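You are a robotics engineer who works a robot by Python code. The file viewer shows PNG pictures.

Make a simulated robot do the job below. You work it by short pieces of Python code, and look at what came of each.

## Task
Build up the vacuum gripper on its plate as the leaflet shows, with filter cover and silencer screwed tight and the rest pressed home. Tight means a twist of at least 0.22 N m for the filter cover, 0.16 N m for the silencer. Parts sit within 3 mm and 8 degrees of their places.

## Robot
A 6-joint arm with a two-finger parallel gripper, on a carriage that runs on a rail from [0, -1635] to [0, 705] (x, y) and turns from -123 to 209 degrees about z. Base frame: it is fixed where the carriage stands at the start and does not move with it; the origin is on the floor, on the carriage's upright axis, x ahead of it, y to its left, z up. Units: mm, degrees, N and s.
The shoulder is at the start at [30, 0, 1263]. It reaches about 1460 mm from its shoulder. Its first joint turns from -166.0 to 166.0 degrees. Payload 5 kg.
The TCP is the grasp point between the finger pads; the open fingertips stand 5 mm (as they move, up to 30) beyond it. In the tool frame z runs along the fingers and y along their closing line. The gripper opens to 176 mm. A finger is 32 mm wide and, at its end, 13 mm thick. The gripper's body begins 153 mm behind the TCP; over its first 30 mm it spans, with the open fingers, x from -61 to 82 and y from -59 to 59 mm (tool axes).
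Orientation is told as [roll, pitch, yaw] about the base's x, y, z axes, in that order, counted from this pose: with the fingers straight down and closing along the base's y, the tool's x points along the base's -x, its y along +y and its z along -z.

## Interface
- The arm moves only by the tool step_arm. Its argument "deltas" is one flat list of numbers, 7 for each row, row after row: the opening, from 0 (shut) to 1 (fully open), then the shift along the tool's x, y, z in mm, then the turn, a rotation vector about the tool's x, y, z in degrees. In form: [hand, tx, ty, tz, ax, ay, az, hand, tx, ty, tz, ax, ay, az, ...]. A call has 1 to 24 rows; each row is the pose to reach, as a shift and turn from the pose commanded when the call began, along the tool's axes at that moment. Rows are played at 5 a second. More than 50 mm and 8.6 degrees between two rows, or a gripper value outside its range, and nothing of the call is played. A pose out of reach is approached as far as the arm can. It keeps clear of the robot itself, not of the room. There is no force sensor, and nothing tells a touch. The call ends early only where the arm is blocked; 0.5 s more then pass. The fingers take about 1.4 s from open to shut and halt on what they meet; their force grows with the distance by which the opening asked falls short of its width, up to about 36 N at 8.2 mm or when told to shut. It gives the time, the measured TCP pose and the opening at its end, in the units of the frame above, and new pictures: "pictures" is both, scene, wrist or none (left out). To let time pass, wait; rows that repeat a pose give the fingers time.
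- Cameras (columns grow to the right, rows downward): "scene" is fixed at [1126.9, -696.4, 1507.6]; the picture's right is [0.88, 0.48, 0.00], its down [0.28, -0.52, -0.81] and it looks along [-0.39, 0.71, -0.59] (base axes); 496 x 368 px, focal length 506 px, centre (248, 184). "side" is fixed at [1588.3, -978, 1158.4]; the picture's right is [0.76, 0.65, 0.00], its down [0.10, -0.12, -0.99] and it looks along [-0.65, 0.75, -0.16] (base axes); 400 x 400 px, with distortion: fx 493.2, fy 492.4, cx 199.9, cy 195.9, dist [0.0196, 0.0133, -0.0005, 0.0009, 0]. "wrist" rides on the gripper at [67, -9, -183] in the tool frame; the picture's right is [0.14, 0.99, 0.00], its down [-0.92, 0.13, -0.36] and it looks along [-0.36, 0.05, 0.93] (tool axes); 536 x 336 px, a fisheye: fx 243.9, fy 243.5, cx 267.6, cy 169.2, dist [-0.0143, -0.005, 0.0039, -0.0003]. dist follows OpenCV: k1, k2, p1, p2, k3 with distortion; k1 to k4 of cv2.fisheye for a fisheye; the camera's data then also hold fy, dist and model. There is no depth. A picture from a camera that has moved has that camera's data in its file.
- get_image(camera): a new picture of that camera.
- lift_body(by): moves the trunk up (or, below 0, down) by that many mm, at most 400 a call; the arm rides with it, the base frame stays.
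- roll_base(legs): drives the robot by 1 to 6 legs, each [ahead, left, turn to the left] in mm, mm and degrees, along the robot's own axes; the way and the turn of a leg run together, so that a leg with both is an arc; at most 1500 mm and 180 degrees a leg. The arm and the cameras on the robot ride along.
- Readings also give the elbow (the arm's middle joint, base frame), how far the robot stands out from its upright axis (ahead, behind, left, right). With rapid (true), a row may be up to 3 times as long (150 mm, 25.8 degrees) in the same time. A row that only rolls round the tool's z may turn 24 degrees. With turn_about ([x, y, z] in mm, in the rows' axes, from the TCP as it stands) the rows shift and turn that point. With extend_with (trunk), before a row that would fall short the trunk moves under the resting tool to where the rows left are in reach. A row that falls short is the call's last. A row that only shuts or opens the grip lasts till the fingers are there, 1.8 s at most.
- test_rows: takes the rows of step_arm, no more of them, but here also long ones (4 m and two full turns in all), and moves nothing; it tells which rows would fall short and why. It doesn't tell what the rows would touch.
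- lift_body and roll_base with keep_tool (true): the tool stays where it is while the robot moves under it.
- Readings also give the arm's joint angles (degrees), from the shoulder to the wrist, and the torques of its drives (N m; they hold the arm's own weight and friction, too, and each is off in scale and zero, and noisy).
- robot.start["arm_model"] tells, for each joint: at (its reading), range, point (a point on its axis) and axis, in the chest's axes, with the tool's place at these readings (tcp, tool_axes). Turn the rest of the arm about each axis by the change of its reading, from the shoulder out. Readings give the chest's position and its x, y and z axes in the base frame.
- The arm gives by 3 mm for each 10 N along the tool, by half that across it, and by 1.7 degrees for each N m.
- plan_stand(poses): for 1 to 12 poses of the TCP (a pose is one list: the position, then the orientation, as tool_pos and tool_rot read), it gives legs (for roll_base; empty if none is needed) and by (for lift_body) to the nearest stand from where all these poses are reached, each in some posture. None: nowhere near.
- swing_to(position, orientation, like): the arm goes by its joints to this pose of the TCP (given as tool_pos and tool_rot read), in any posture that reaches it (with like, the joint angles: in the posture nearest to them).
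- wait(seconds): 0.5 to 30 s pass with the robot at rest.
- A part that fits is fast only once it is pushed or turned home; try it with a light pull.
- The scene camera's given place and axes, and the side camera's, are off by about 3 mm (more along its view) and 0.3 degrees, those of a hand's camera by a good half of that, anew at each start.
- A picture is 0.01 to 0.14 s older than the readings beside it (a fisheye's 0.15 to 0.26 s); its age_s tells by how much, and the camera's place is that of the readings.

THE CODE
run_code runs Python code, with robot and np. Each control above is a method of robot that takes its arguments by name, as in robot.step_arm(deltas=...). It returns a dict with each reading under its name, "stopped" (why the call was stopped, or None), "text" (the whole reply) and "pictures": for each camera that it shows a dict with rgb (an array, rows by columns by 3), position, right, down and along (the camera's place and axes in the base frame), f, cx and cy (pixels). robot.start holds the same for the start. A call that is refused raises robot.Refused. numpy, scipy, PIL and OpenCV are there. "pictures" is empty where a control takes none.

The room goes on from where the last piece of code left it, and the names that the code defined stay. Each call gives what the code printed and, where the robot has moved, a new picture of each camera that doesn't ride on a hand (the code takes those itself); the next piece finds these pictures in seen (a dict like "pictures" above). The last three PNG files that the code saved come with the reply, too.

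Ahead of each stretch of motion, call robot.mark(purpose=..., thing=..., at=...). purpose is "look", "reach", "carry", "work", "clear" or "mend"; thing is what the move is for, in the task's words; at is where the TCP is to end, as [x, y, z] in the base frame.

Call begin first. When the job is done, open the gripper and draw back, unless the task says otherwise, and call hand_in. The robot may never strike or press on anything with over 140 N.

Request:
begin()

```text
The code runs in /workdir/runs/start0.
clock: 0.0
tool_pos: [737.8, -460.7, 1029.0]
tool_rot: [-0.1, 0.0, 0.0]
grip_width: 176.2
joint angles: [33.0, 45.8, 0.0, 92.4, 0.0, 41.8, -33.0]
joint torques: [-1.15, -61.98, 1.54, -15.55, -0.47, 0.28, 0.46]
elbow: [447.9, -269.9, 1682.5]
trunk travel left (down, up): [-230.0, 120.0]
robot x, y, heading: [-2.7, 3.0, -0.3]
stands out: [810.0, 247.0, 935.0, 1865.0]
chest position: [-0.1, 0.9, 1263.1]
chest axes: [[1.0, 0.0, 0.0], [0.0, 1.0, 0.0], [0.0, 0.0, 1.0]]
at 0 s; pictures: scene, side
```

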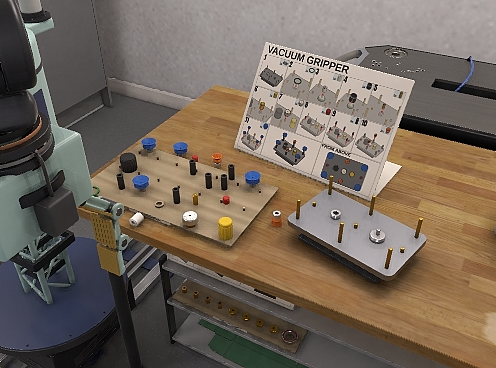

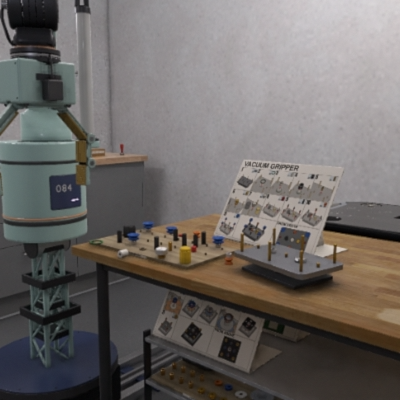

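```python
from PIL import Image
import cv2, json
s=robot.start
print(s.keys())
for k,v in s.items():
    if k not in('pictures','text'): print(k,v)
for k,p in s['pictures'].items():
    print(k,{a:b for a,b in p.items() if a!='rgb'})
w=robot.get_image(camera='wrist')
print(w.keys())
p=w['pictures']['wrist']
print({a:b for a,b in p.items() if a!='rgb'})
def save(img,name,sc=1,box=None):
    im=Image.fromarray(img)
    if box: im=im.crop(box)
    if sc!=1: im=im.resize((int(im.width*sc),int(im.height*sc)),Image.LANCZOS)
    im.save(name)
save(p['rgb'],'w.png',2)
save(s['pictures']['scene']['rgb'],'s.png',5,(220,30,430,210))
save(s['pictures']['scene']['rgb'],'s2.png',4,(80,120,440,300))
```

```text
dict_keys(['stopped', 'text', 'clock', 'tool_pos', 'tool_rot', 'grip_width', 'joint angles', 'joint torques', 'elbow', 'trunk travel left (down, up)', 'robot x, y, heading', 'stands out', 'chest position', 'chest axes', 'pictures', 'arm_model'])
stopped None
clock 0.0
tool_pos [737.8, -460.7, 1029.0]
tool_rot [-0.1, 0.0, 0.0]
grip_width 176.2
joint angles [33.0, 45.8, 0.0, 92.4, 0.0, 41.8, -33.0]
joint torques [-1.15, -61.98, 1.54, -15.55, -0.47, 0.28, 0.46]
elbow [447.9, -269.9, 1682.5]
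trunk travel left (down, up) [-230.0, 120.0]
robot x, y, heading [-2.7, 3.0, -0.3]
stands out [810.0, 247.0, 935.0, 1865.0]
chest position [-0.1, 0.9, 1263.1]
chest axes [[1.0, 0.0, 0.0], [0.0, 1.0, 0.0], [0.0, 0.0, 1.0]]
arm_model {'at': [33.04, 45.77, 0.0, 92.44, -0.01, 41.79, -33.04], 'range': [[-164.0, 164.0], [-84.0, 118.0], [0.0, 0.0], [2.0, 147.0], [-164.0, 164.0], [-115.0, 115.0], [-172.0, 172.0]], 'point': [[30.0, 0.0, -178.0], [30.0, 0.0, 0.0], [147.1, -76.1, 135.9], [446.5, -270.9, 420.8], [558.8, -343.9, 338.6], [737.4, -460.1, 100.1], [737.4, -460.1, 30.1]], 'axis': [[0.0, 0.0, -1.0], [0.5452, 0.8383, 0.0], [0.0, 0.0, 0.0], [0.5452, 0.8383, 0.0], [0.5586, -0.3633, -0.7456], [0.5452, 0.8383, -0.0001], [0.0, -0.0001, -1.0]], 'slides': [False, False, False, False, False, False, False], 'tcp': [737.4, -460.2, -232.9], 'tool_axes': [[-1.0, -0.0001, 0.0], [-0.0001, 1.0, -0.0001], [0.0, -0.0001, -1.0]]}
scene {'position': array([1126.9, -696.4, 1507.6]), 'right': array([0.8771, 0.4804, 0.    ]), 'down': array([ 0.2825, -0.5158, -0.8088]), 'along': array([-0.3885,  0.7094, -0.5881]), 'f': 505.5, 'cx': 248.0, 'cy': 184.0, 'age_s': 0.081}
wrist {'position': array([ 672.1, -470.5, 1213.3]), 'right': array([-1.391e-01,  9.903e-01, -9.000e-04]), 'down': array([0.9226, 0.1299, 0.3634]), 'along': array([ 0.3599,  0.0497, -0.9316]), 'f': 243.9, 'cx': 267.6, 'cy': 169.2, 'fy': 243.5, 'dist': array([-0.0143, -0.005 ,  0.0039, -0.0003]), 'model': 'fisheye', 'age_s': 0.21}
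side {'position': array([1588.3, -978. , 1158.4]), 'right': array([0.7564, 0.6541, 0.    ]), 'down': array([ 0.1023, -0.1183, -0.9877]), 'along': array([-0.646 ,  0.7471, -0.1564]), 'f': 493.2, 'cx': 199.9, 'cy': 195.9, 'fy': 492.4, 'dist': array([ 0.0196,  0.0133, -0.0005,  0.0009,  0.    ]), 'model': 'radial', 'age_s': 0.073}
dict_keys(['stopped', 'text', 'taken', 'pictures'])
{'position': array([ 672.1, -470.5, 1213.3]), 'right': array([-1.391e-01,  9.903e-01, -9.000e-04]), 'down': array([0.9226, 0.1299, 0.3634]), 'along': array([ 0.3599,  0.0497, -0.9316]), 'f': 243.9, 'cx': 267.6, 'cy': 169.2, 'fy': 243.5, 'dist': array([-0.0143, -0.005 ,  0.0039, -0.0003]), 'model': 'fisheye', 'age_s': 0.21}
at 0 s; pictures: w.png, s.png, s2.png
```

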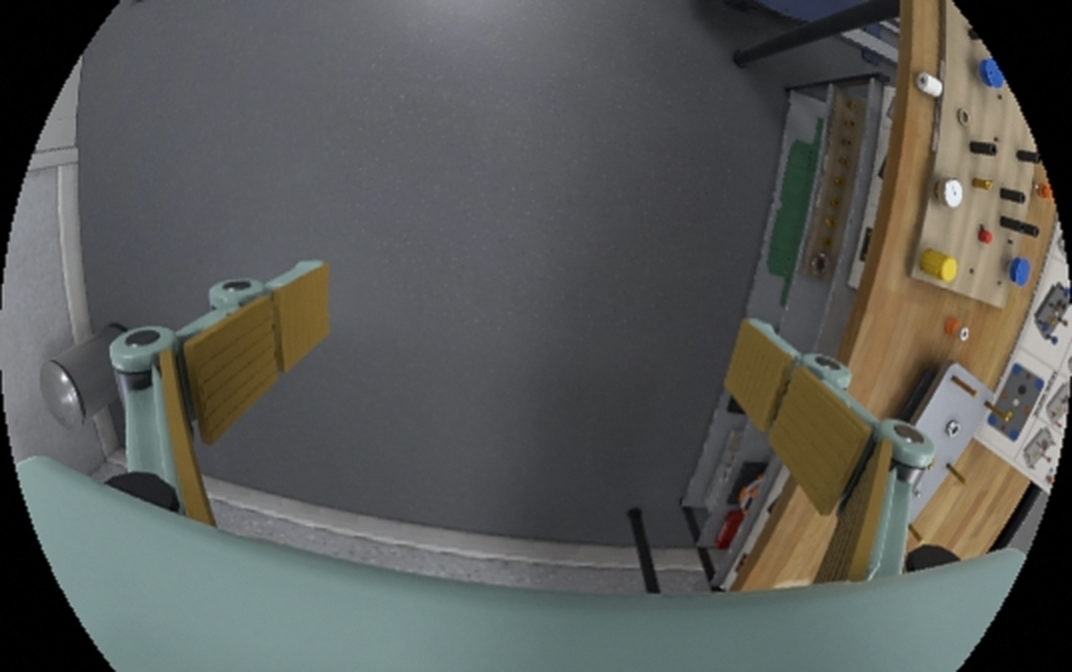

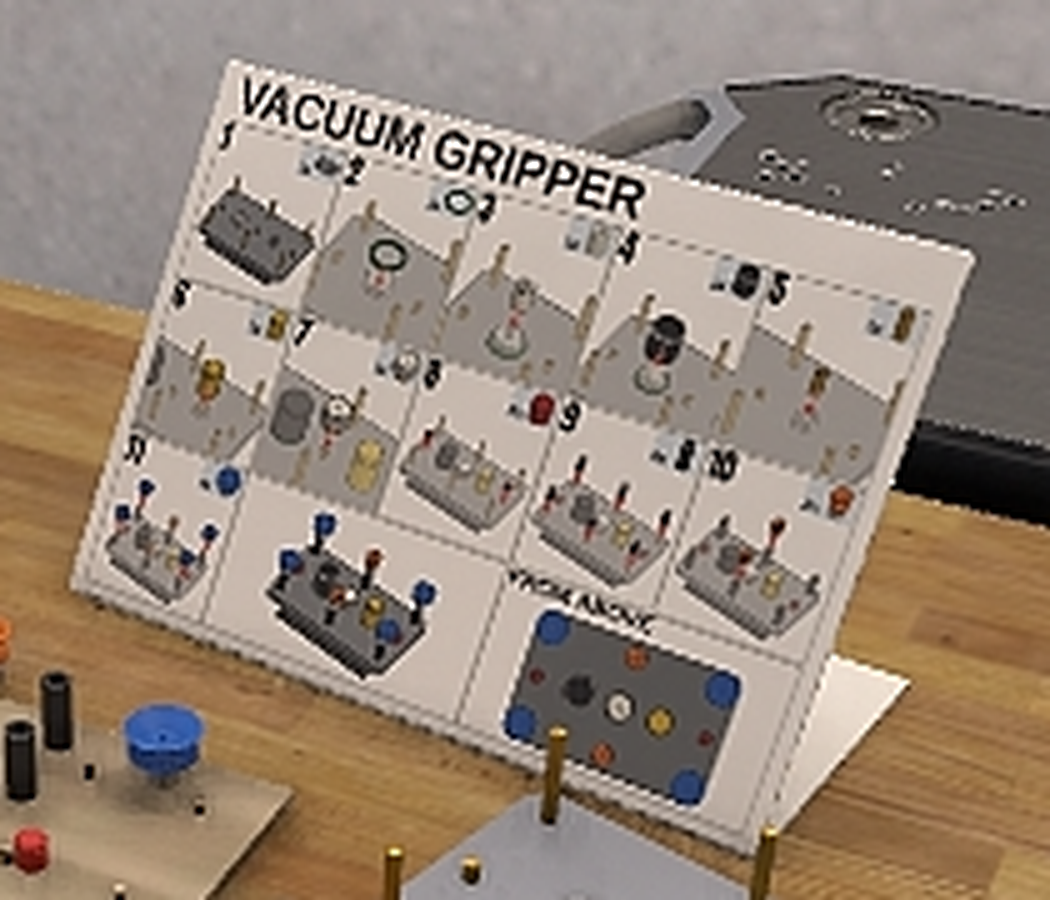

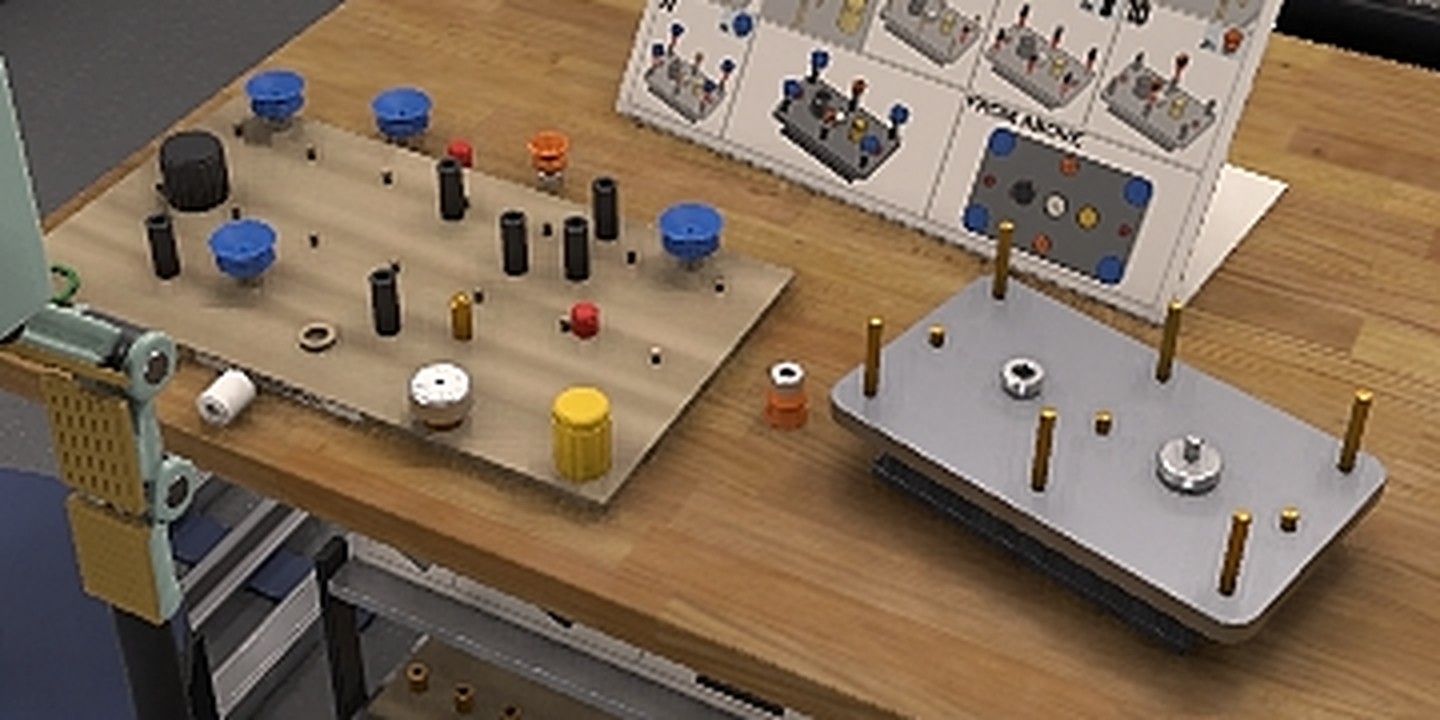

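```python
from scipy.spatial.transform import Rotation as Rot
def ray(p,u,v):
    fx=p['f'];fy=p.get('fy',fx)
    K=np.array([[fx,0,p['cx']],[0,fy,p['cy']],[0,0,1.]])
    pt=np.array([[[u,v]]],float)
    m=p.get('model')
    if m=='fisheye':
        x=(u-p['cx'])/fx;y=(v-p['cy'])/fy
        td=np.hypot(x,y);k=p['dist'];th=td
        for i in range(20):
            th=td/(1+k[0]*th**2+k[1]*th**4+k[2]*th**6+k[3]*th**8)
        d=np.array([x/max(td,1e-9)*np.sin(th),y/max(td,1e-9)*np.sin(th),np.cos(th)])
    elif m:
        x,y=cv2.undistortPoints(pt,K,np.array(p['dist']))[0,0]; d=np.array([x,y,1])
    else: d=np.array([(u-p['cx'])/fx,(v-p['cy'])/fy,1])
    D=d[0]*p['right']+d[1]*p['down']+d[2]*p['along']
    return np.array(p['position'],float),D/np.linalg.norm(D)
def proj(p,X):
    X=np.asarray(X,float); Y=X-p['position']
    x=Y@p['right'];y=Y@p['down'];z=Y@p['along']
    fx=p['f'];fy=p.get('fy',fx);m=p.get('model')
    if m=='fisheye':
        r=np.hypot(x,y);th=np.arctan2(r,z);k=p['dist']
        td=th*(1+k[0]*th**2+k[1]*th**4+k[2]*th**6+k[3]*th**8)
        s=td/np.maximum(r,1e-9);a=x*s;b=y*s
    elif m:
        a=x/z;b=y/z;k=p['dist'];r2=a*a+b*b;g=1+k[0]*r2+k[1]*r2**2+k[4]*r2**3
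        a,b=a*g+2*k[2]*a*b+k[3]*(r2+2*a*a),b*g+k[2]*(r2+2*b*b)+2*k[3]*a*b
    else: a=x/z;b=y/z
    return np.stack([a*fx+p['cx'],b*fy+p['cy']],-1)
def onz(p,u,v,z):
    o,d=ray(p,u,v);return o+d*(z-o[2])/d[2]
def tri(obs):
    A=np.zeros((3,3));b=np.zeros(3);R=[]
    for p,u,v in obs:
        o,d=ray(p,u,v);M=np.eye(3)-np.outer(d,d);A+=M;b+=M@o;R.append((o,M))
    X=np.linalg.solve(A,b)
    return X,[round(float(np.linalg.norm(M@(X-o))),2) for o,M in R]
def avg(cam,n=6):
    ps=[robot.get_image(camera=cam)['pictures'][cam] for i in range(n)]
    p=dict(ps[-1]);p['rgb']=np.clip(np.mean([q['rgb'].astype(float) for q in ps],0)+.5,0,255).astype(np.uint8);return p
from PIL import ImageDraw
def zoom(p,name,box,sc,grid=10,pts=None):
    img=p['rgb'] if isinstance(p,dict) else p
    im=Image.fromarray(img).crop(box);im=im.resize((int(im.width*sc),int(im.height*sc)),Image.BICUBIC)
    d=ImageDraw.Draw(im)
    if grid:
        for u in range((box[0]+grid-1)//grid*grid,box[2],grid):
            x=(u-box[0]+.5)*sc;d.line([(x,0),(x,6)],fill=(255,255,0));d.text((x+2,6),str(u),fill=(255,255,0))
        for v in range((box[1]+grid-1)//grid*grid,box[3],grid):
            y=(v-box[1]+.5)*sc;d.line([(0,y),(6,y)],fill=(255,255,0));d.text((8,y-4),str(v),fill=(255,255,0))
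    if pts is not None:
        for u,v in pts:
            x=(u-box[0]+.5)*sc;y=(v-box[1]+.5)*sc
            d.line([(x-3,y),(x+3,y)],fill=(255,0,255));d.line([(x,y-3),(x,y+3)],fill=(255,0,255))
    if name: im.save(name)
    return im
S0=avg('scene',10);D0=avg('side',10);W0=avg('wrist',6)
zoom(S0,'a.png',(80,120,290,260),7)
zoom(D0,'b.png',(80,200,240,290),9)
zoom(D0,'c.png',(205,150,355,300),8)
```

```text
at 0 s; pictures: a.png, b.png, c.png
```

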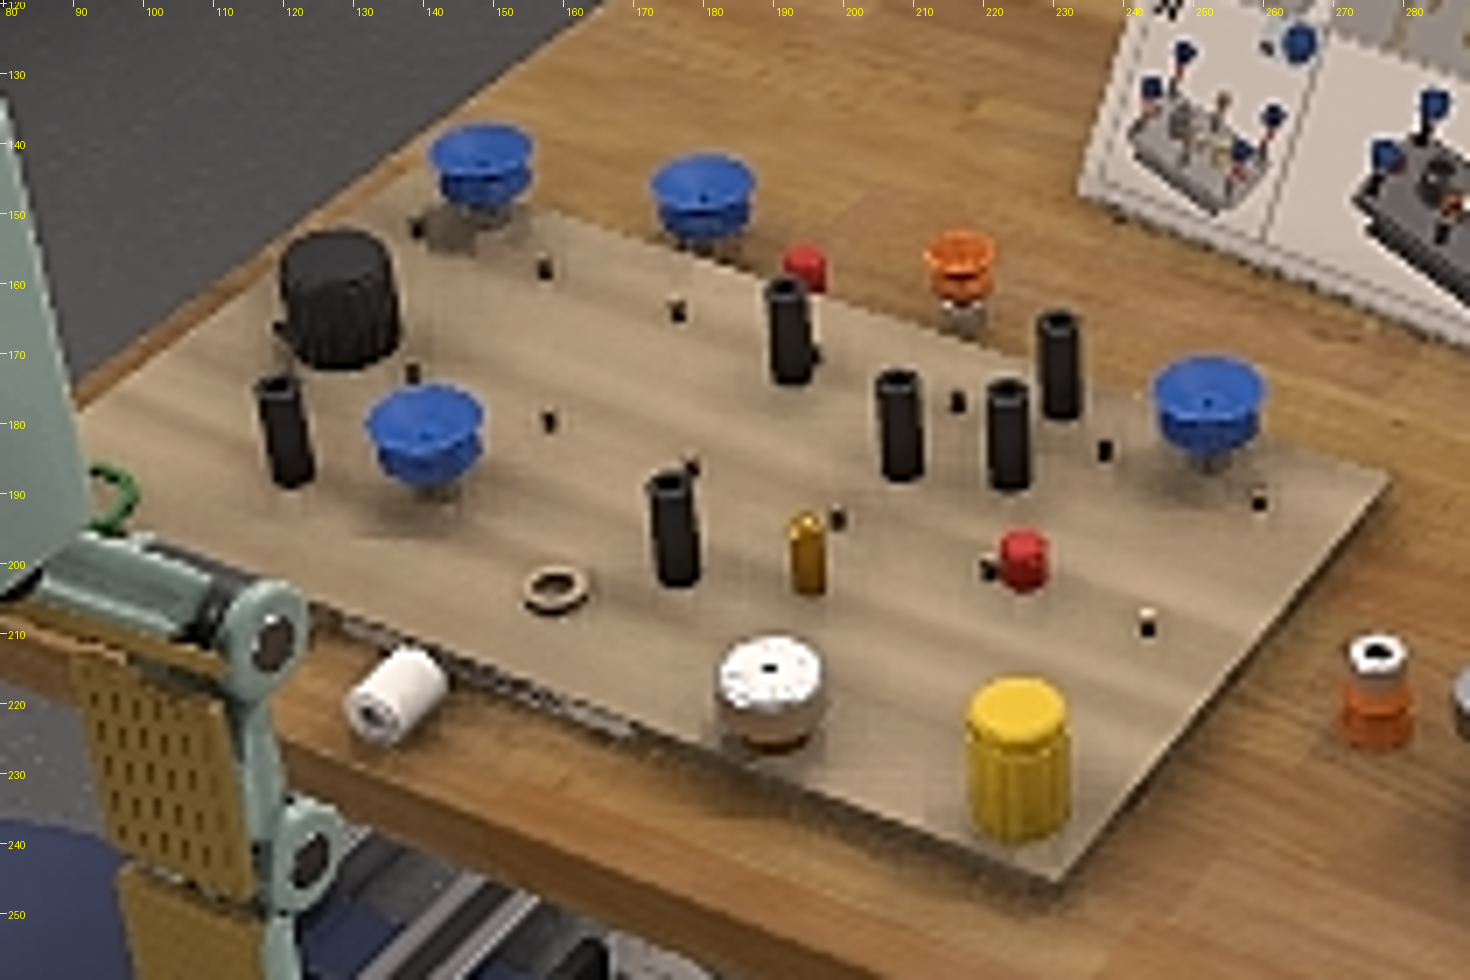

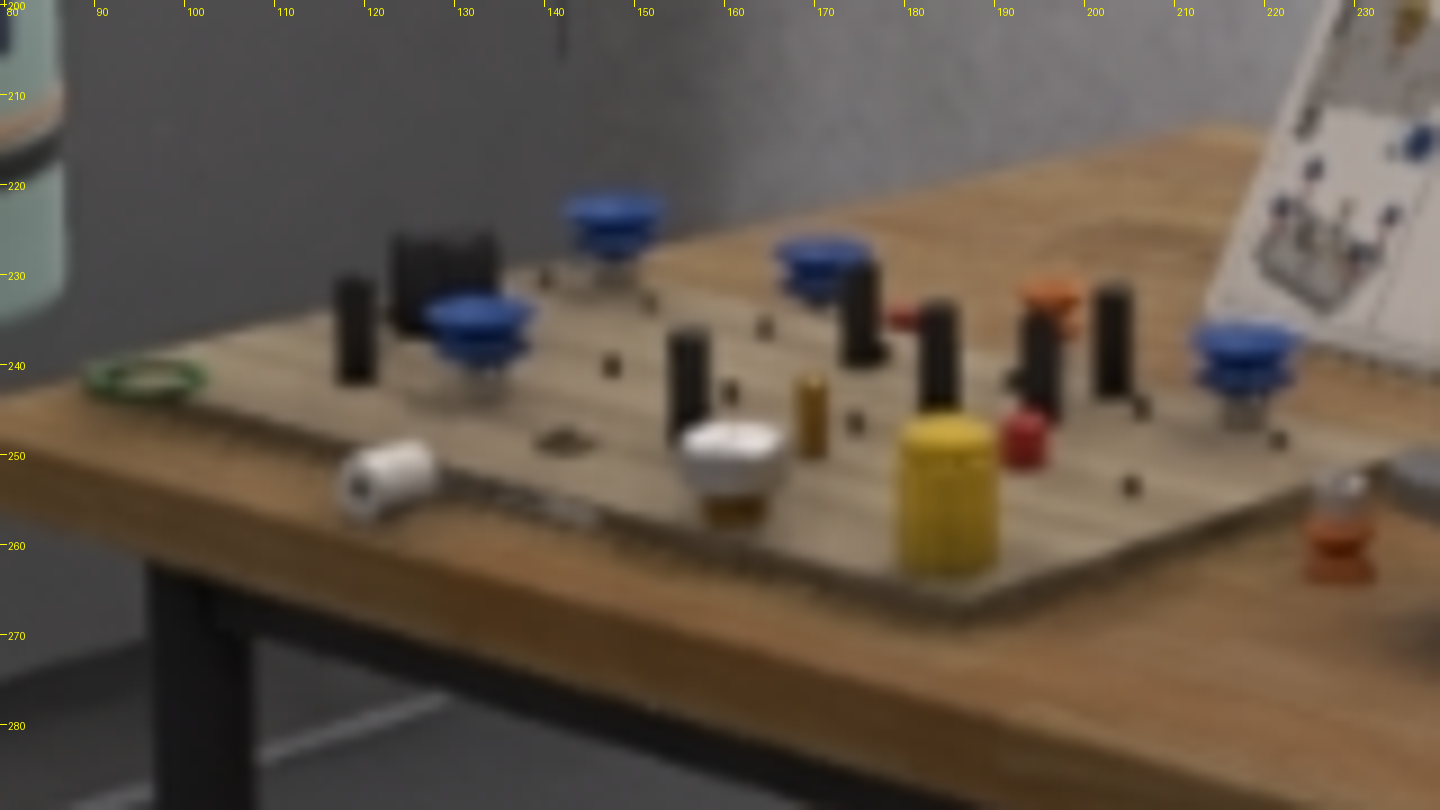

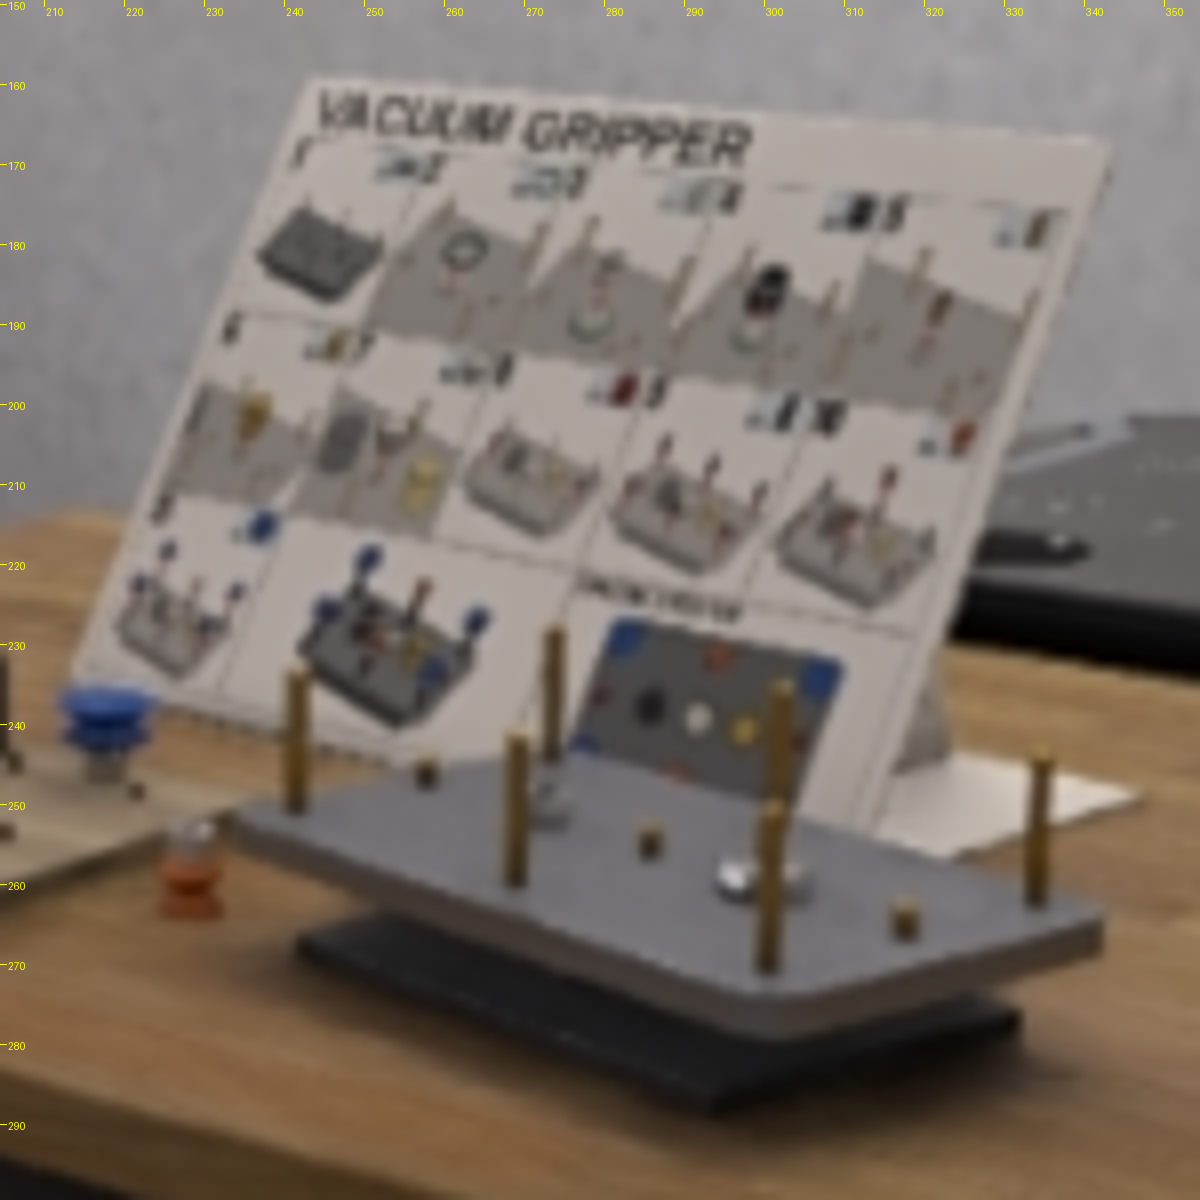

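```python
zoom(S0,'a.png',(265,165,435,290),8)
pairs={'yellow top':((225,220.7),(185,247.5)),'gauge top':((189.5,215.3),(161,247.8)),'tray corner':((230.5,245),(186,265.5)),
'blue4 top':((252.2,175),(218,237)),'blue3 top':((140.3,179),(132.7,234)),'blue1':((148,140.5),(147.7,222.5)),'orange inv':((276.3,212.8),(228.3,253)),
'filter end':((132.7,221.3),(119.6,253.4)),'sp':((175.2,188.5),(156,236.3)),'noz':((194.7,193.5),(169.8,241.3)),'cover':((127.3,157),(128.7,226.5))}
for k,(a,b) in pairs.items():
    X,e=tri([(S0,*a),(D0,*b)]);print(k,X.round(1),e)
zoom(W0,'b.png',(430,0,536,170),7)
```

```text
yellow top [679.3  12.8 799.5] [2.4, 2.4]
gauge top [590.3   6.1 784.3] [2.34, 2.34]
tray corner [704.7 -10.  757.8] [3.14, 3.14]
blue4 top [641.3 207.8 787.7] [2.3, 2.3]
blue3 top [407.9  59.9 787.6] [3.5, 3.5]
blue1 [310.6 216.6 786.6] [2.91, 2.91]
orange inv [752.2 117.4 775.1] [2.58, 2.58]
filter end [467.1 -46.8 755.9] [2.39, 2.39]
sp [514.1  60.2 796.7] [2.45, 2.45]
noz [555.3  79.2 784.1] [2.73, 2.73]
cover [317.  121.5 788.7] [3.03, 3.03]
at 0 s; pictures: a.png, b.png
```

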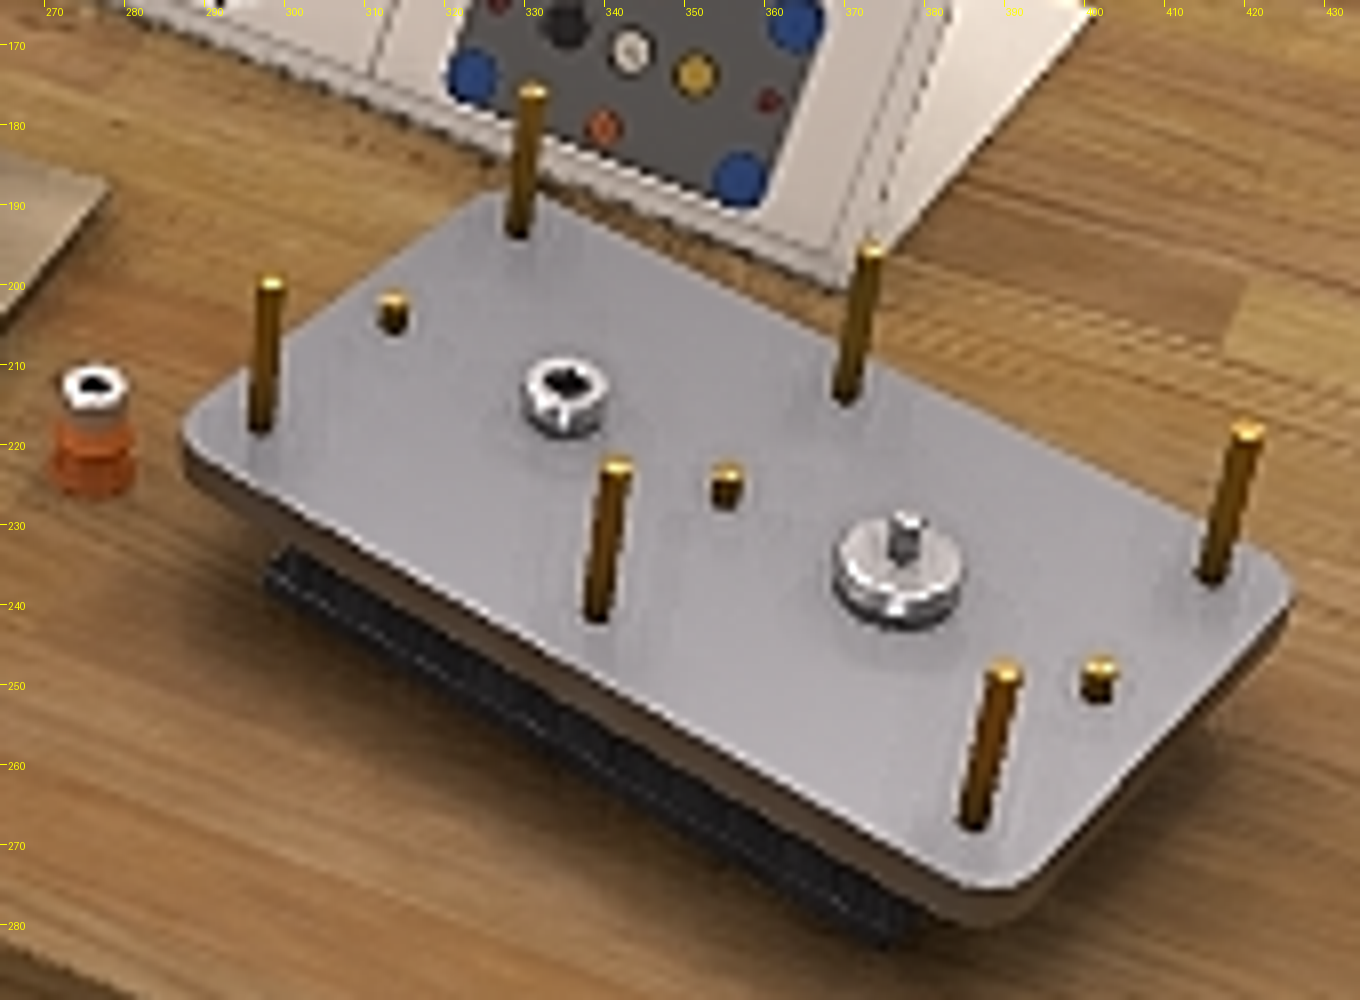

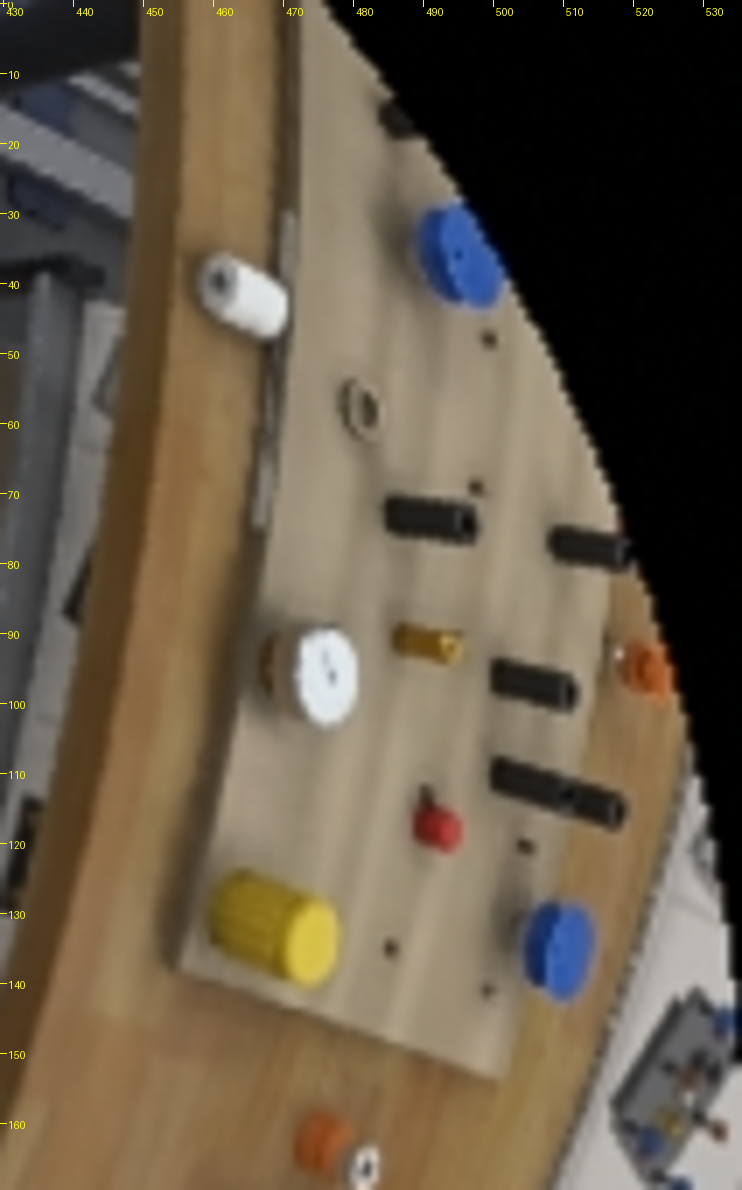

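```python
def sA(x,y): return (265+x/8-.5,165+y/8-.5)
def dC(x,y): return (205+x/8-.5,150+y/8-.5)
pl={'P_LN top':(sA(271,284),dC(298,674)),'P_LN base':(sA(260,428),dC(296,808)),
'P_LF top':(sA(533,92),dC(555,628)),'P_LF base':(sA(517,232),dC(552,757)),
'P_MN top':(sA(617,466),dC(517,737)),'P_MN base':(sA(597,616),dC(515,882)),
'P_MF top':(sA(872,250),dC(782,684)),
'P_RN top':(sA(1004,672),dC(772,806)),'P_RN base':(sA(974,822),dC(768,968)),
'P_RF top':(sA(1248,432),dC(1042,752)),'P_RF base':(sA(1212,578),dC(1036,902)),
'nipL':(sA(394,298),dC(427,764)),'nipC':(sA(728,472),dC(651,829)),'nipR':(sA(1100,667),dC(906,907)),
'leafTL':((266.5,42),dC(308,77)),'leafTR':((414.5,80),dC(1114,142)),'leafBL':((234,147),dC(70,672)),'leafBR':((370.5,200.5),dC(868,838))}
PL={}
for k,(a,b) in pl.items():
    X,e=tri([(S0,*a),(D0,*b)]);PL[k]=X;print(k,X.round(1),e)
print(onz(S0,93,190,760), onz(S0,276,188,756), onz(S0,141,144,756))
```

```text
P_LN top [809.6 102.4 843.6] [2.55, 2.55]
P_LN base [811.1  99.6 796.6] [2.07, 2.07]
P_LF top [839.  219.  844.4] [2.43, 2.43]
P_LF base [840.3 216.4 796.9] [2.06, 2.06]
P_MN top [917.   74.2 844.8] [2.76, 2.76]
P_MN base [918.6  71.4 797.2] [2.17, 2.17]
P_MF top [946.5 191.3 845.7] [2.5, 2.5]
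P_RN top [1024.3   45.6  846.8] [2.0, 2.0]
P_RN base [1024.8   45.9  796.8] [2.35, 2.35]
P_RF top [1053.6  163.6  845.5] [2.21, 2.21]
P_RF base [1054.1  162.8  796.8] [2.23, 2.23]
nipL [822.8 163.1 802.1] [2.8, 2.8]
nipC [931.3 134.  804.1] [2.37, 2.37]
nipR [1038.4  106.   804.9] [2.23, 2.23]
leafTL [ 526.4  497.4 1010.6] [4.03, 4.03]
leafTR [ 939.8  445.2 1010.9] [2.91, 2.91]
leafBL [507.7 347.6 753.1] [2.4, 2.4]
leafBR [927.4 283.  766.2] [2.86, 2.86]
[308.76829235  -0.9905538  760.        ] [699.98436727 228.94436928 756.        ] [271.45662085 233.63937961 756.        ]
at 0 s; pictures: none, as the robot has not moved
```

```python
from scipy.spatial.transform import Slerp
from scipy.ndimage import gaussian_filter1d
R0=np.diag([-1.,1,-1])
def RM(rpy): return Rot.from_euler('xyz',rpy,degrees=True).as_matrix()@R0
def RPY(R): return Rot.from_matrix(R@R0).as_euler('xyz',degrees=True)
def Rz(a): return Rot.from_euler('z',a,degrees=True).as_matrix()
def YT(yaw,tilt=0):
    # tilt>0: fingers lean away from the camera side (toward the yaw heading)
    return Rz(yaw)@Rot.from_euler('y',-tilt,degrees=True).as_matrix()@R0
class St: pass
st=St();st.p=np.array(s['tool_pos'],float);st.R=RM([0,0,0]);st.h=1.0;st.last=s
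LOG=[]
def rows_of(poses):
    out=[]
    for p,R,h in poses:
        t=st.R.T@(np.asarray(p)-st.p);a=Rot.from_matrix(st.R.T@R).as_rotvec(degrees=True)
        out+= [float(np.clip(h,0,1)),*map(float,t),*map(float,a)]
    return out
def report(r):
    p=np.array(r['tool_pos']);R=RM(r['tool_rot'])
    print('t',r['clock'],'pos',p,'d',(p-st.p).round(1),'drot',Rot.from_matrix(R@st.R.T).as_rotvec(degrees=True).round(2),'w',r['grip_width'],'stop',r['stopped'],'\n  q',r['joint angles'],'tq',r['joint torques'],'chest',r['chest position'][2])
def play(poses,quiet=False,**kw):
    r=None
    for i in range(0,len(poses),24):
        ch=poses[i:i+24]
        r=robot.step_arm(deltas=rows_of(ch),**kw)
        st.p=np.array(ch[-1][0],float);st.R=ch[-1][1];st.h=ch[-1][2];st.last=r
        LOG.append((st.p.copy(),st.R.copy(),st.h,{k:v for k,v in r.items() if k!='pictures'}))
        if r['stopped']:
            print('STOPPED',r['text']);break
    if not quiet: report(r)
    return r
def path(wps,v=42,w=7.6,blend=0.7,start=None):
    # wps: (p,R,h[,v]) ; returns rows on a rounded path with eased ends
    cur=start or (st.p,st.R,st.h);P=[np.array(cur[0],float)];Q=[cur[1]];H=[cur[2]];dt=0.05
    for wp in wps:
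        p=np.array(wp[0],float);R=Q[-1] if wp[1] is None else wp[1];h=H[-1] if wp[2] is None else wp[2];vv=wp[3] if len(wp)>3 else v
        rv=Rot.from_matrix(R@Q[-1].T).as_rotvec()
        T=max(np.linalg.norm(p-P[-1])/vv,np.degrees(np.linalg.norm(rv))/w,0.2)
        n=int(np.ceil(T/dt));p0,Rr,h0=P[-1],Q[-1],H[-1]
        for i in range(1,n+1):
            P.append(p0+(p-p0)*i/n);Q.append(Rot.from_rotvec(rv*i/n).as_matrix()@Rr);H.append(h0+(h-h0)*i/n)
    pad=int(1.6*blend/dt)
    def sm(A):
        A=np.array(A);B=np.concatenate([np.repeat(A[:1],pad,0),A,np.repeat(A[-1:],pad,0)])
        k=np.hanning(2*pad+1) if pad else np.ones(1);k/=k.sum()
        from scipy.ndimage import convolve1d
        return convolve1d(B,k,axis=0,mode='nearest')
    P,Q,H=sm(P),sm(Q),sm(H);N=len(P)-1;n=max(1,int(np.ceil(N*dt)))
    out=[]
    for i in range(1,n+1):
        j=int(round(i*N/n));U,_,Vt=np.linalg.svd(Q[j]);out.append((P[j],U@Vt,float(H[j])))
    return out
def go(wps,test=False,**kw):
    ps=path(wps,**kw)
    if test:
        k=max(1,int(np.ceil(len(ps)/24)));sub=ps[::-1][::k][::-1]
        print(len(ps),'rows;',robot.test_rows(deltas=rows_of(sub))['text']);return ps
    return play(ps)
PICS={}
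def snap(name,n=4):
    p=avg('wrist',n);p['cmd']=(st.p.copy(),st.R.copy());p['meas']=(np.array(st.last['tool_pos']),RM(st.last['tool_rot']));p['w']=st.last['grip_width'];p['q']=st.last['joint angles'];PICS[name]=p;return p
poses=[[309,-1,785,0,0,90],[310,217,800,0,0,90],[1054,163,870,0,0,0],[1024,46,830,0,0,0],[1038,106,830,0,0,0],[317,121,800,0,0,90]]
print(robot.plan_stand(poses=poses)['text'])
Rl=YT(82,40);print(RPY(Rl))
ps=go([((718,310,958),Rl,1.0)],test=True)
```

```text
legs: None
by: None
[-6.36110936e-15 -4.00000000e+01  8.20000000e+01]
21 rows; every row is in reach
at 0 s; pictures: scene, side
```

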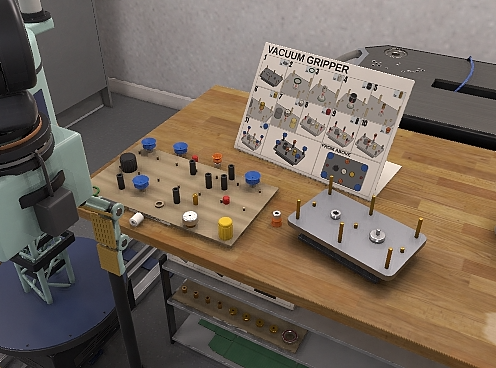

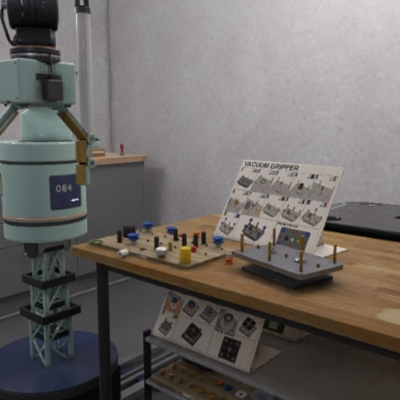

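```python
for ps in poses: print(ps,robot.plan_stand(poses=[ps])['text'].replace('\n',' '))
print(robot.plan_stand(poses=[poses[0],[985,120,830,0,0,0]])['text'])
print(robot.plan_stand(poses=[poses[0],poses[5],[985,120,830,0,0,0]])['text'])
print(robot.plan_stand(poses=[poses[1],poses[2]])['text'])
for y in (0,45,90,-90,135):
    print(y,robot.test_rows(deltas=rows_of([((400,0,950),YT(y),.5),((309,-1,785),YT(y),.5)]))['text'])
```

```text
[309, -1, 785, 0, 0, 90] legs: [[0.0, 300.0, 0.0]] by: 100.0
[310, 217, 800, 0, 0, 90] legs: [[0.0, -75.0, 0.0]] by: 100.0
[1054, 163, 870, 0, 0, 0] legs: [] by: 0.0
[1024, 46, 830, 0, 0, 0] legs: [] by: 0.0
[1038, 106, 830, 0, 0, 0] legs: [] by: 0.0
[317, 121, 800, 0, 0, 90] legs: [[0.0, -150.0, 0.0]] by: 100.0
legs: [[0.0, 300.0, 0.0]]
by: 100.0
legs: [[0.0, 375.0, 0.0]]
by: 100.0
legs: [[0.0, -75.0, 0.0]]
by: 100.0
0 would fall short: row 1, 2 (row 1: joint 3 at its end (1 is at the shoulder); short by 104.0 mm and 0.0 degrees; no clear posture reaches the last pose from here; it does with the tool turned by [-21.0, 21.0, 0.0] degrees about the base axes; with extend_with the robot looks for a place from which the rows are in reach)
45 would fall short: row 1, 2 (row 1: joint 3 at its end (1 is at the shoulder); short by 104.0 mm and 9.0 degrees; no clear posture reaches the last pose from here; it does with the tool turned by [-21.0, 21.0, 0.0] degrees about the base axes; with extend_with the robot looks for a place from which the rows are in reach)
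90 would fall short: row 1, 2 (row 1: joint 3 at its end (1 is at the shoulder); short by 104.0 mm and 16.0 degrees; no clear posture reaches the last pose from here; it does with the tool turned by [-21.0, 21.0, 0.0] degrees about the base axes; with extend_with the robot looks for a place from which the rows are in reach)
-90 would fall short: row 1, 2 (row 1: joint 3 at its end (1 is at the shoulder); short by 104.0 mm and 16.0 degrees; no clear posture reaches the last pose from here; it does with the tool turned by [0.0, 30.0, 0.0] degrees about the base axes; with extend_with the robot looks for a place from which the rows are in reach)
135 would fall short: row 1, 2 (row 1: joint 3 at its end (1 is at the shoulder); short by 103.0 mm and 24.0 degrees; no clear posture reaches the last pose from here; it does with the tool turned by [-21.0, 21.0, 0.0] degrees about the base axes; with extend_with the robot looks for a place from which the rows are in reach)
at 0 s; pictures: scene, side
```

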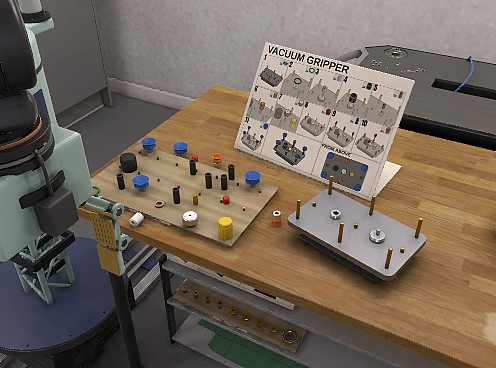

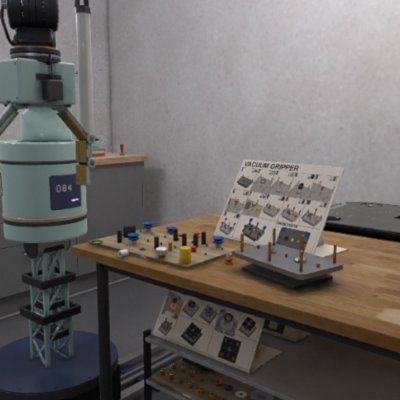

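```python
print(onz(S0,100,167,748),onz(S0,216,87,748),onz(S0,200,255,748),onz(S0,400,345,748))
robot.mark(purpose='reach',thing='stand beside tray and plate',at=[738,-31,1029])
r=robot.roll_base(legs=[[0,430,0]])
print(r['text'])
st.p=np.array(r['tool_pos'],float);st.R=RM(r['tool_rot']);st.last=r
Wa=snap('a')
save(Wa['rgb'],'a.png',2.5)
ps=go([((718,310,958),Rl,1.0)],test=True)
```

```text
[240.13934499  97.32058915 748.        ] [252.66278895 668.67854762 748.        ] [659.13825089 -56.26980969 748.        ] [1095.65424141  -77.03264474  748.        ]
clock: 2.8
tool_pos: [734.8, -30.8, 1029.4]
tool_rot: [-0.2, 0.0, -0.4]
grip_width: 176.2
joint angles: [33.0, 45.8, 0.0, 92.5, -0.1, 41.7, -32.9]
joint torques: [-1.3, -64.08, 0.97, -16.48, -0.51, 0.24, 0.55]
elbow: [444.7, 161.1, 1684.7]
trunk travel left (down, up): [-230.0, 120.0]
robot x, y, heading: [-0.5, 433.7, -0.3]
stands out: [810.0, 247.0, 501.0, 2301.0]
chest position: [0.2, 433.3, 1261.1]
chest axes: [[1.0, -0.0069, 0.0], [0.0069, 1.0, 0.0001], [0.0, -0.0001, 1.0]]
15 rows; every row is in reach
at 3 s; pictures: scene, side, a.png
```

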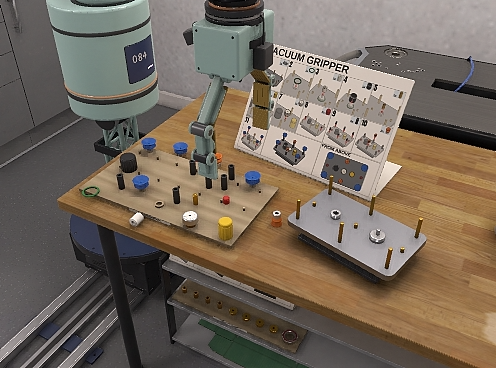

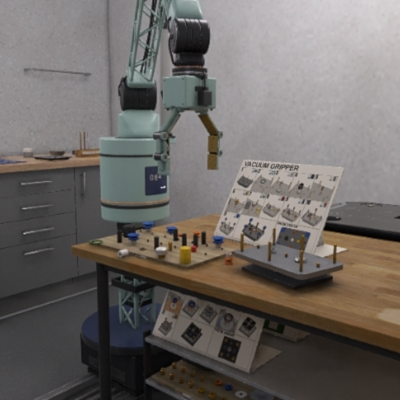

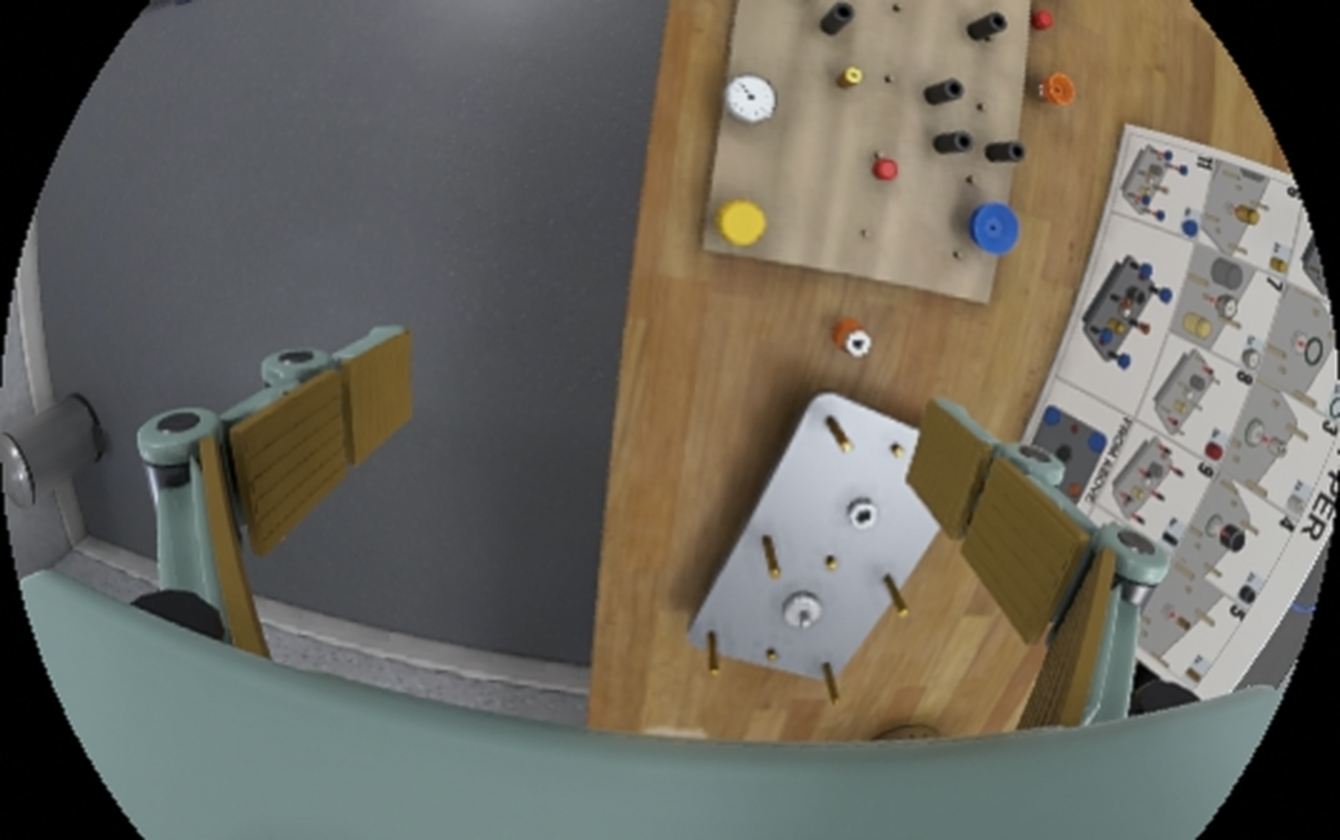

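```python
robot.mark(purpose='look',thing='leaflet',at=[718,300,962])
go([((718,300,962),Rl,1.0)])
p=snap('leaf',8)
save(p['rgb'][::-1,::-1].copy(),'a.png',3)
```

```text
t 6.3 pos [718.8 301.1 963.3] d [0.8 1.1 1.3] drot [-0.09  0.09  0.16] w 176.2 stop None 
  q [27.2, 50.6, 0.0, 108.1, 51.5, 50.5, -153.7] tq [-2.06, -61.09, 0.95, -8.32, 0.35, 2.0, 0.44] chest 1261.0
at 6 s; pictures: scene, side, a.png
```

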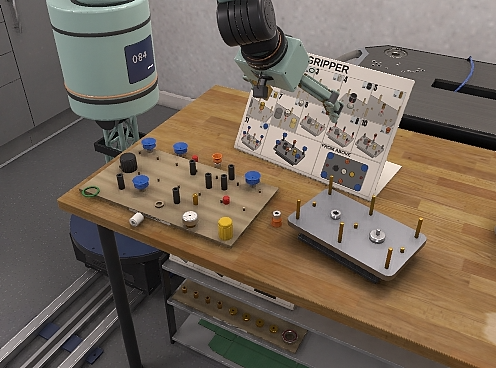

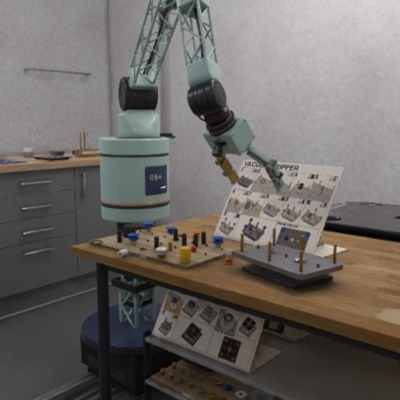

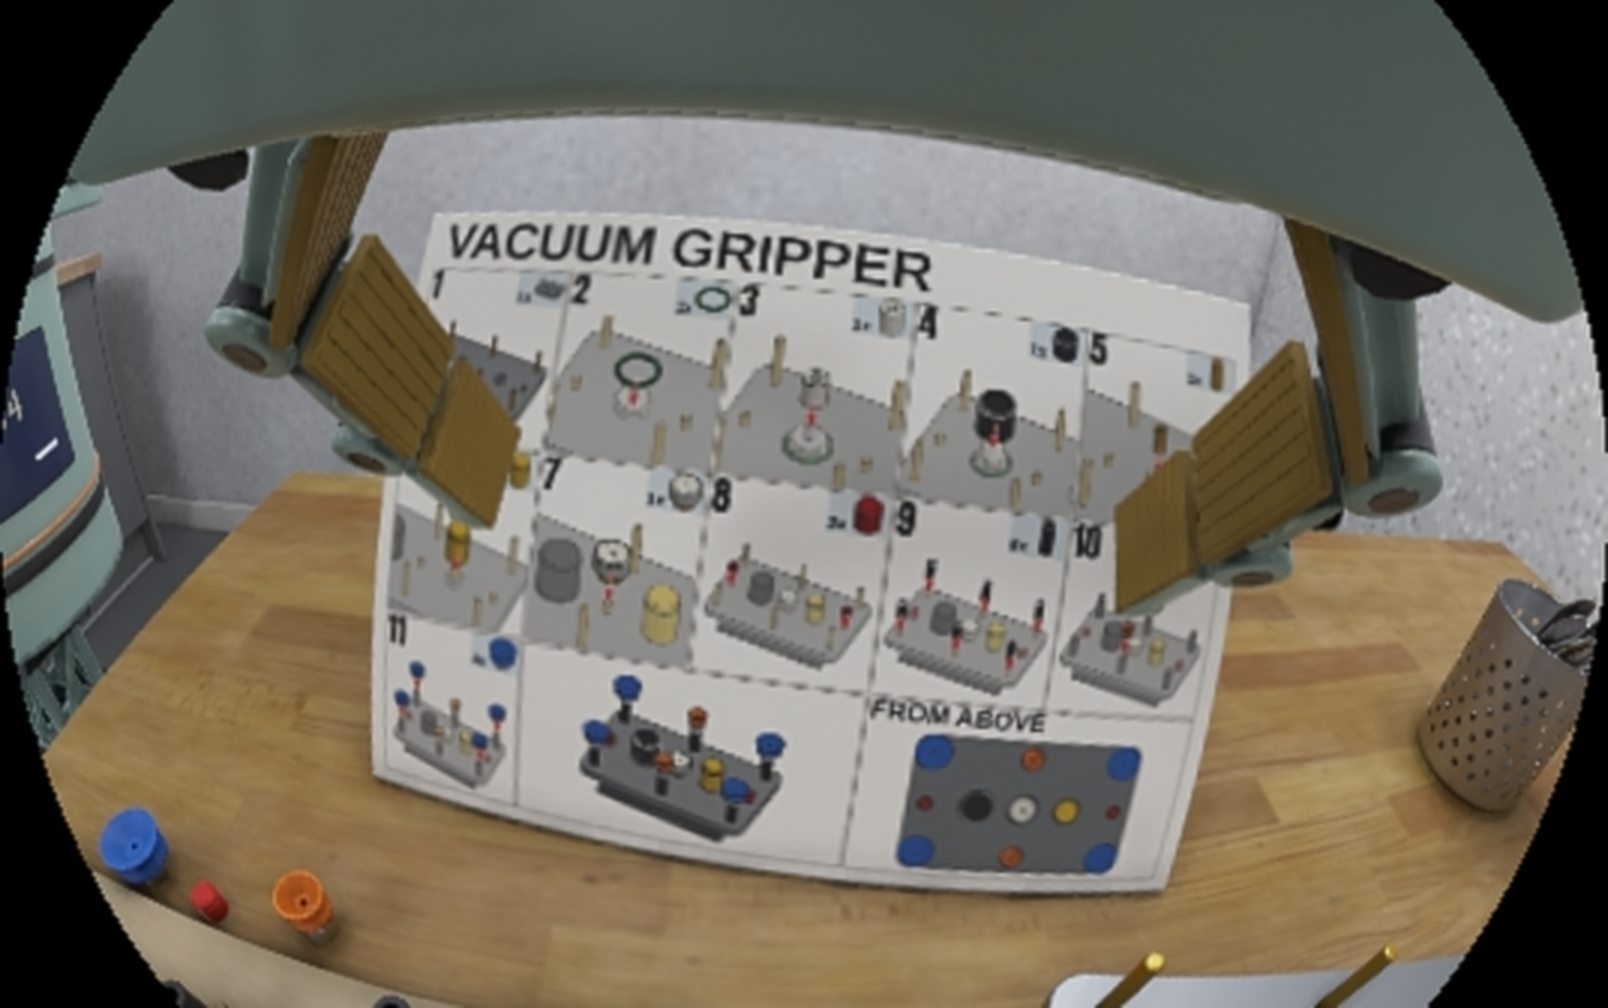

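```python
im=PICS['leaf']['rgb'][::-1,::-1].copy()
zoom(im,'a.png',(175,85,420,180),6.5,grid=0)
zoom(im,'b.png',(120,145,410,300),5.5,grid=0)
zoom(seen['scene'],'c.png',(70,130,200,240),9)
```

```text
at 6 s; pictures: a.png, b.png, c.png
```

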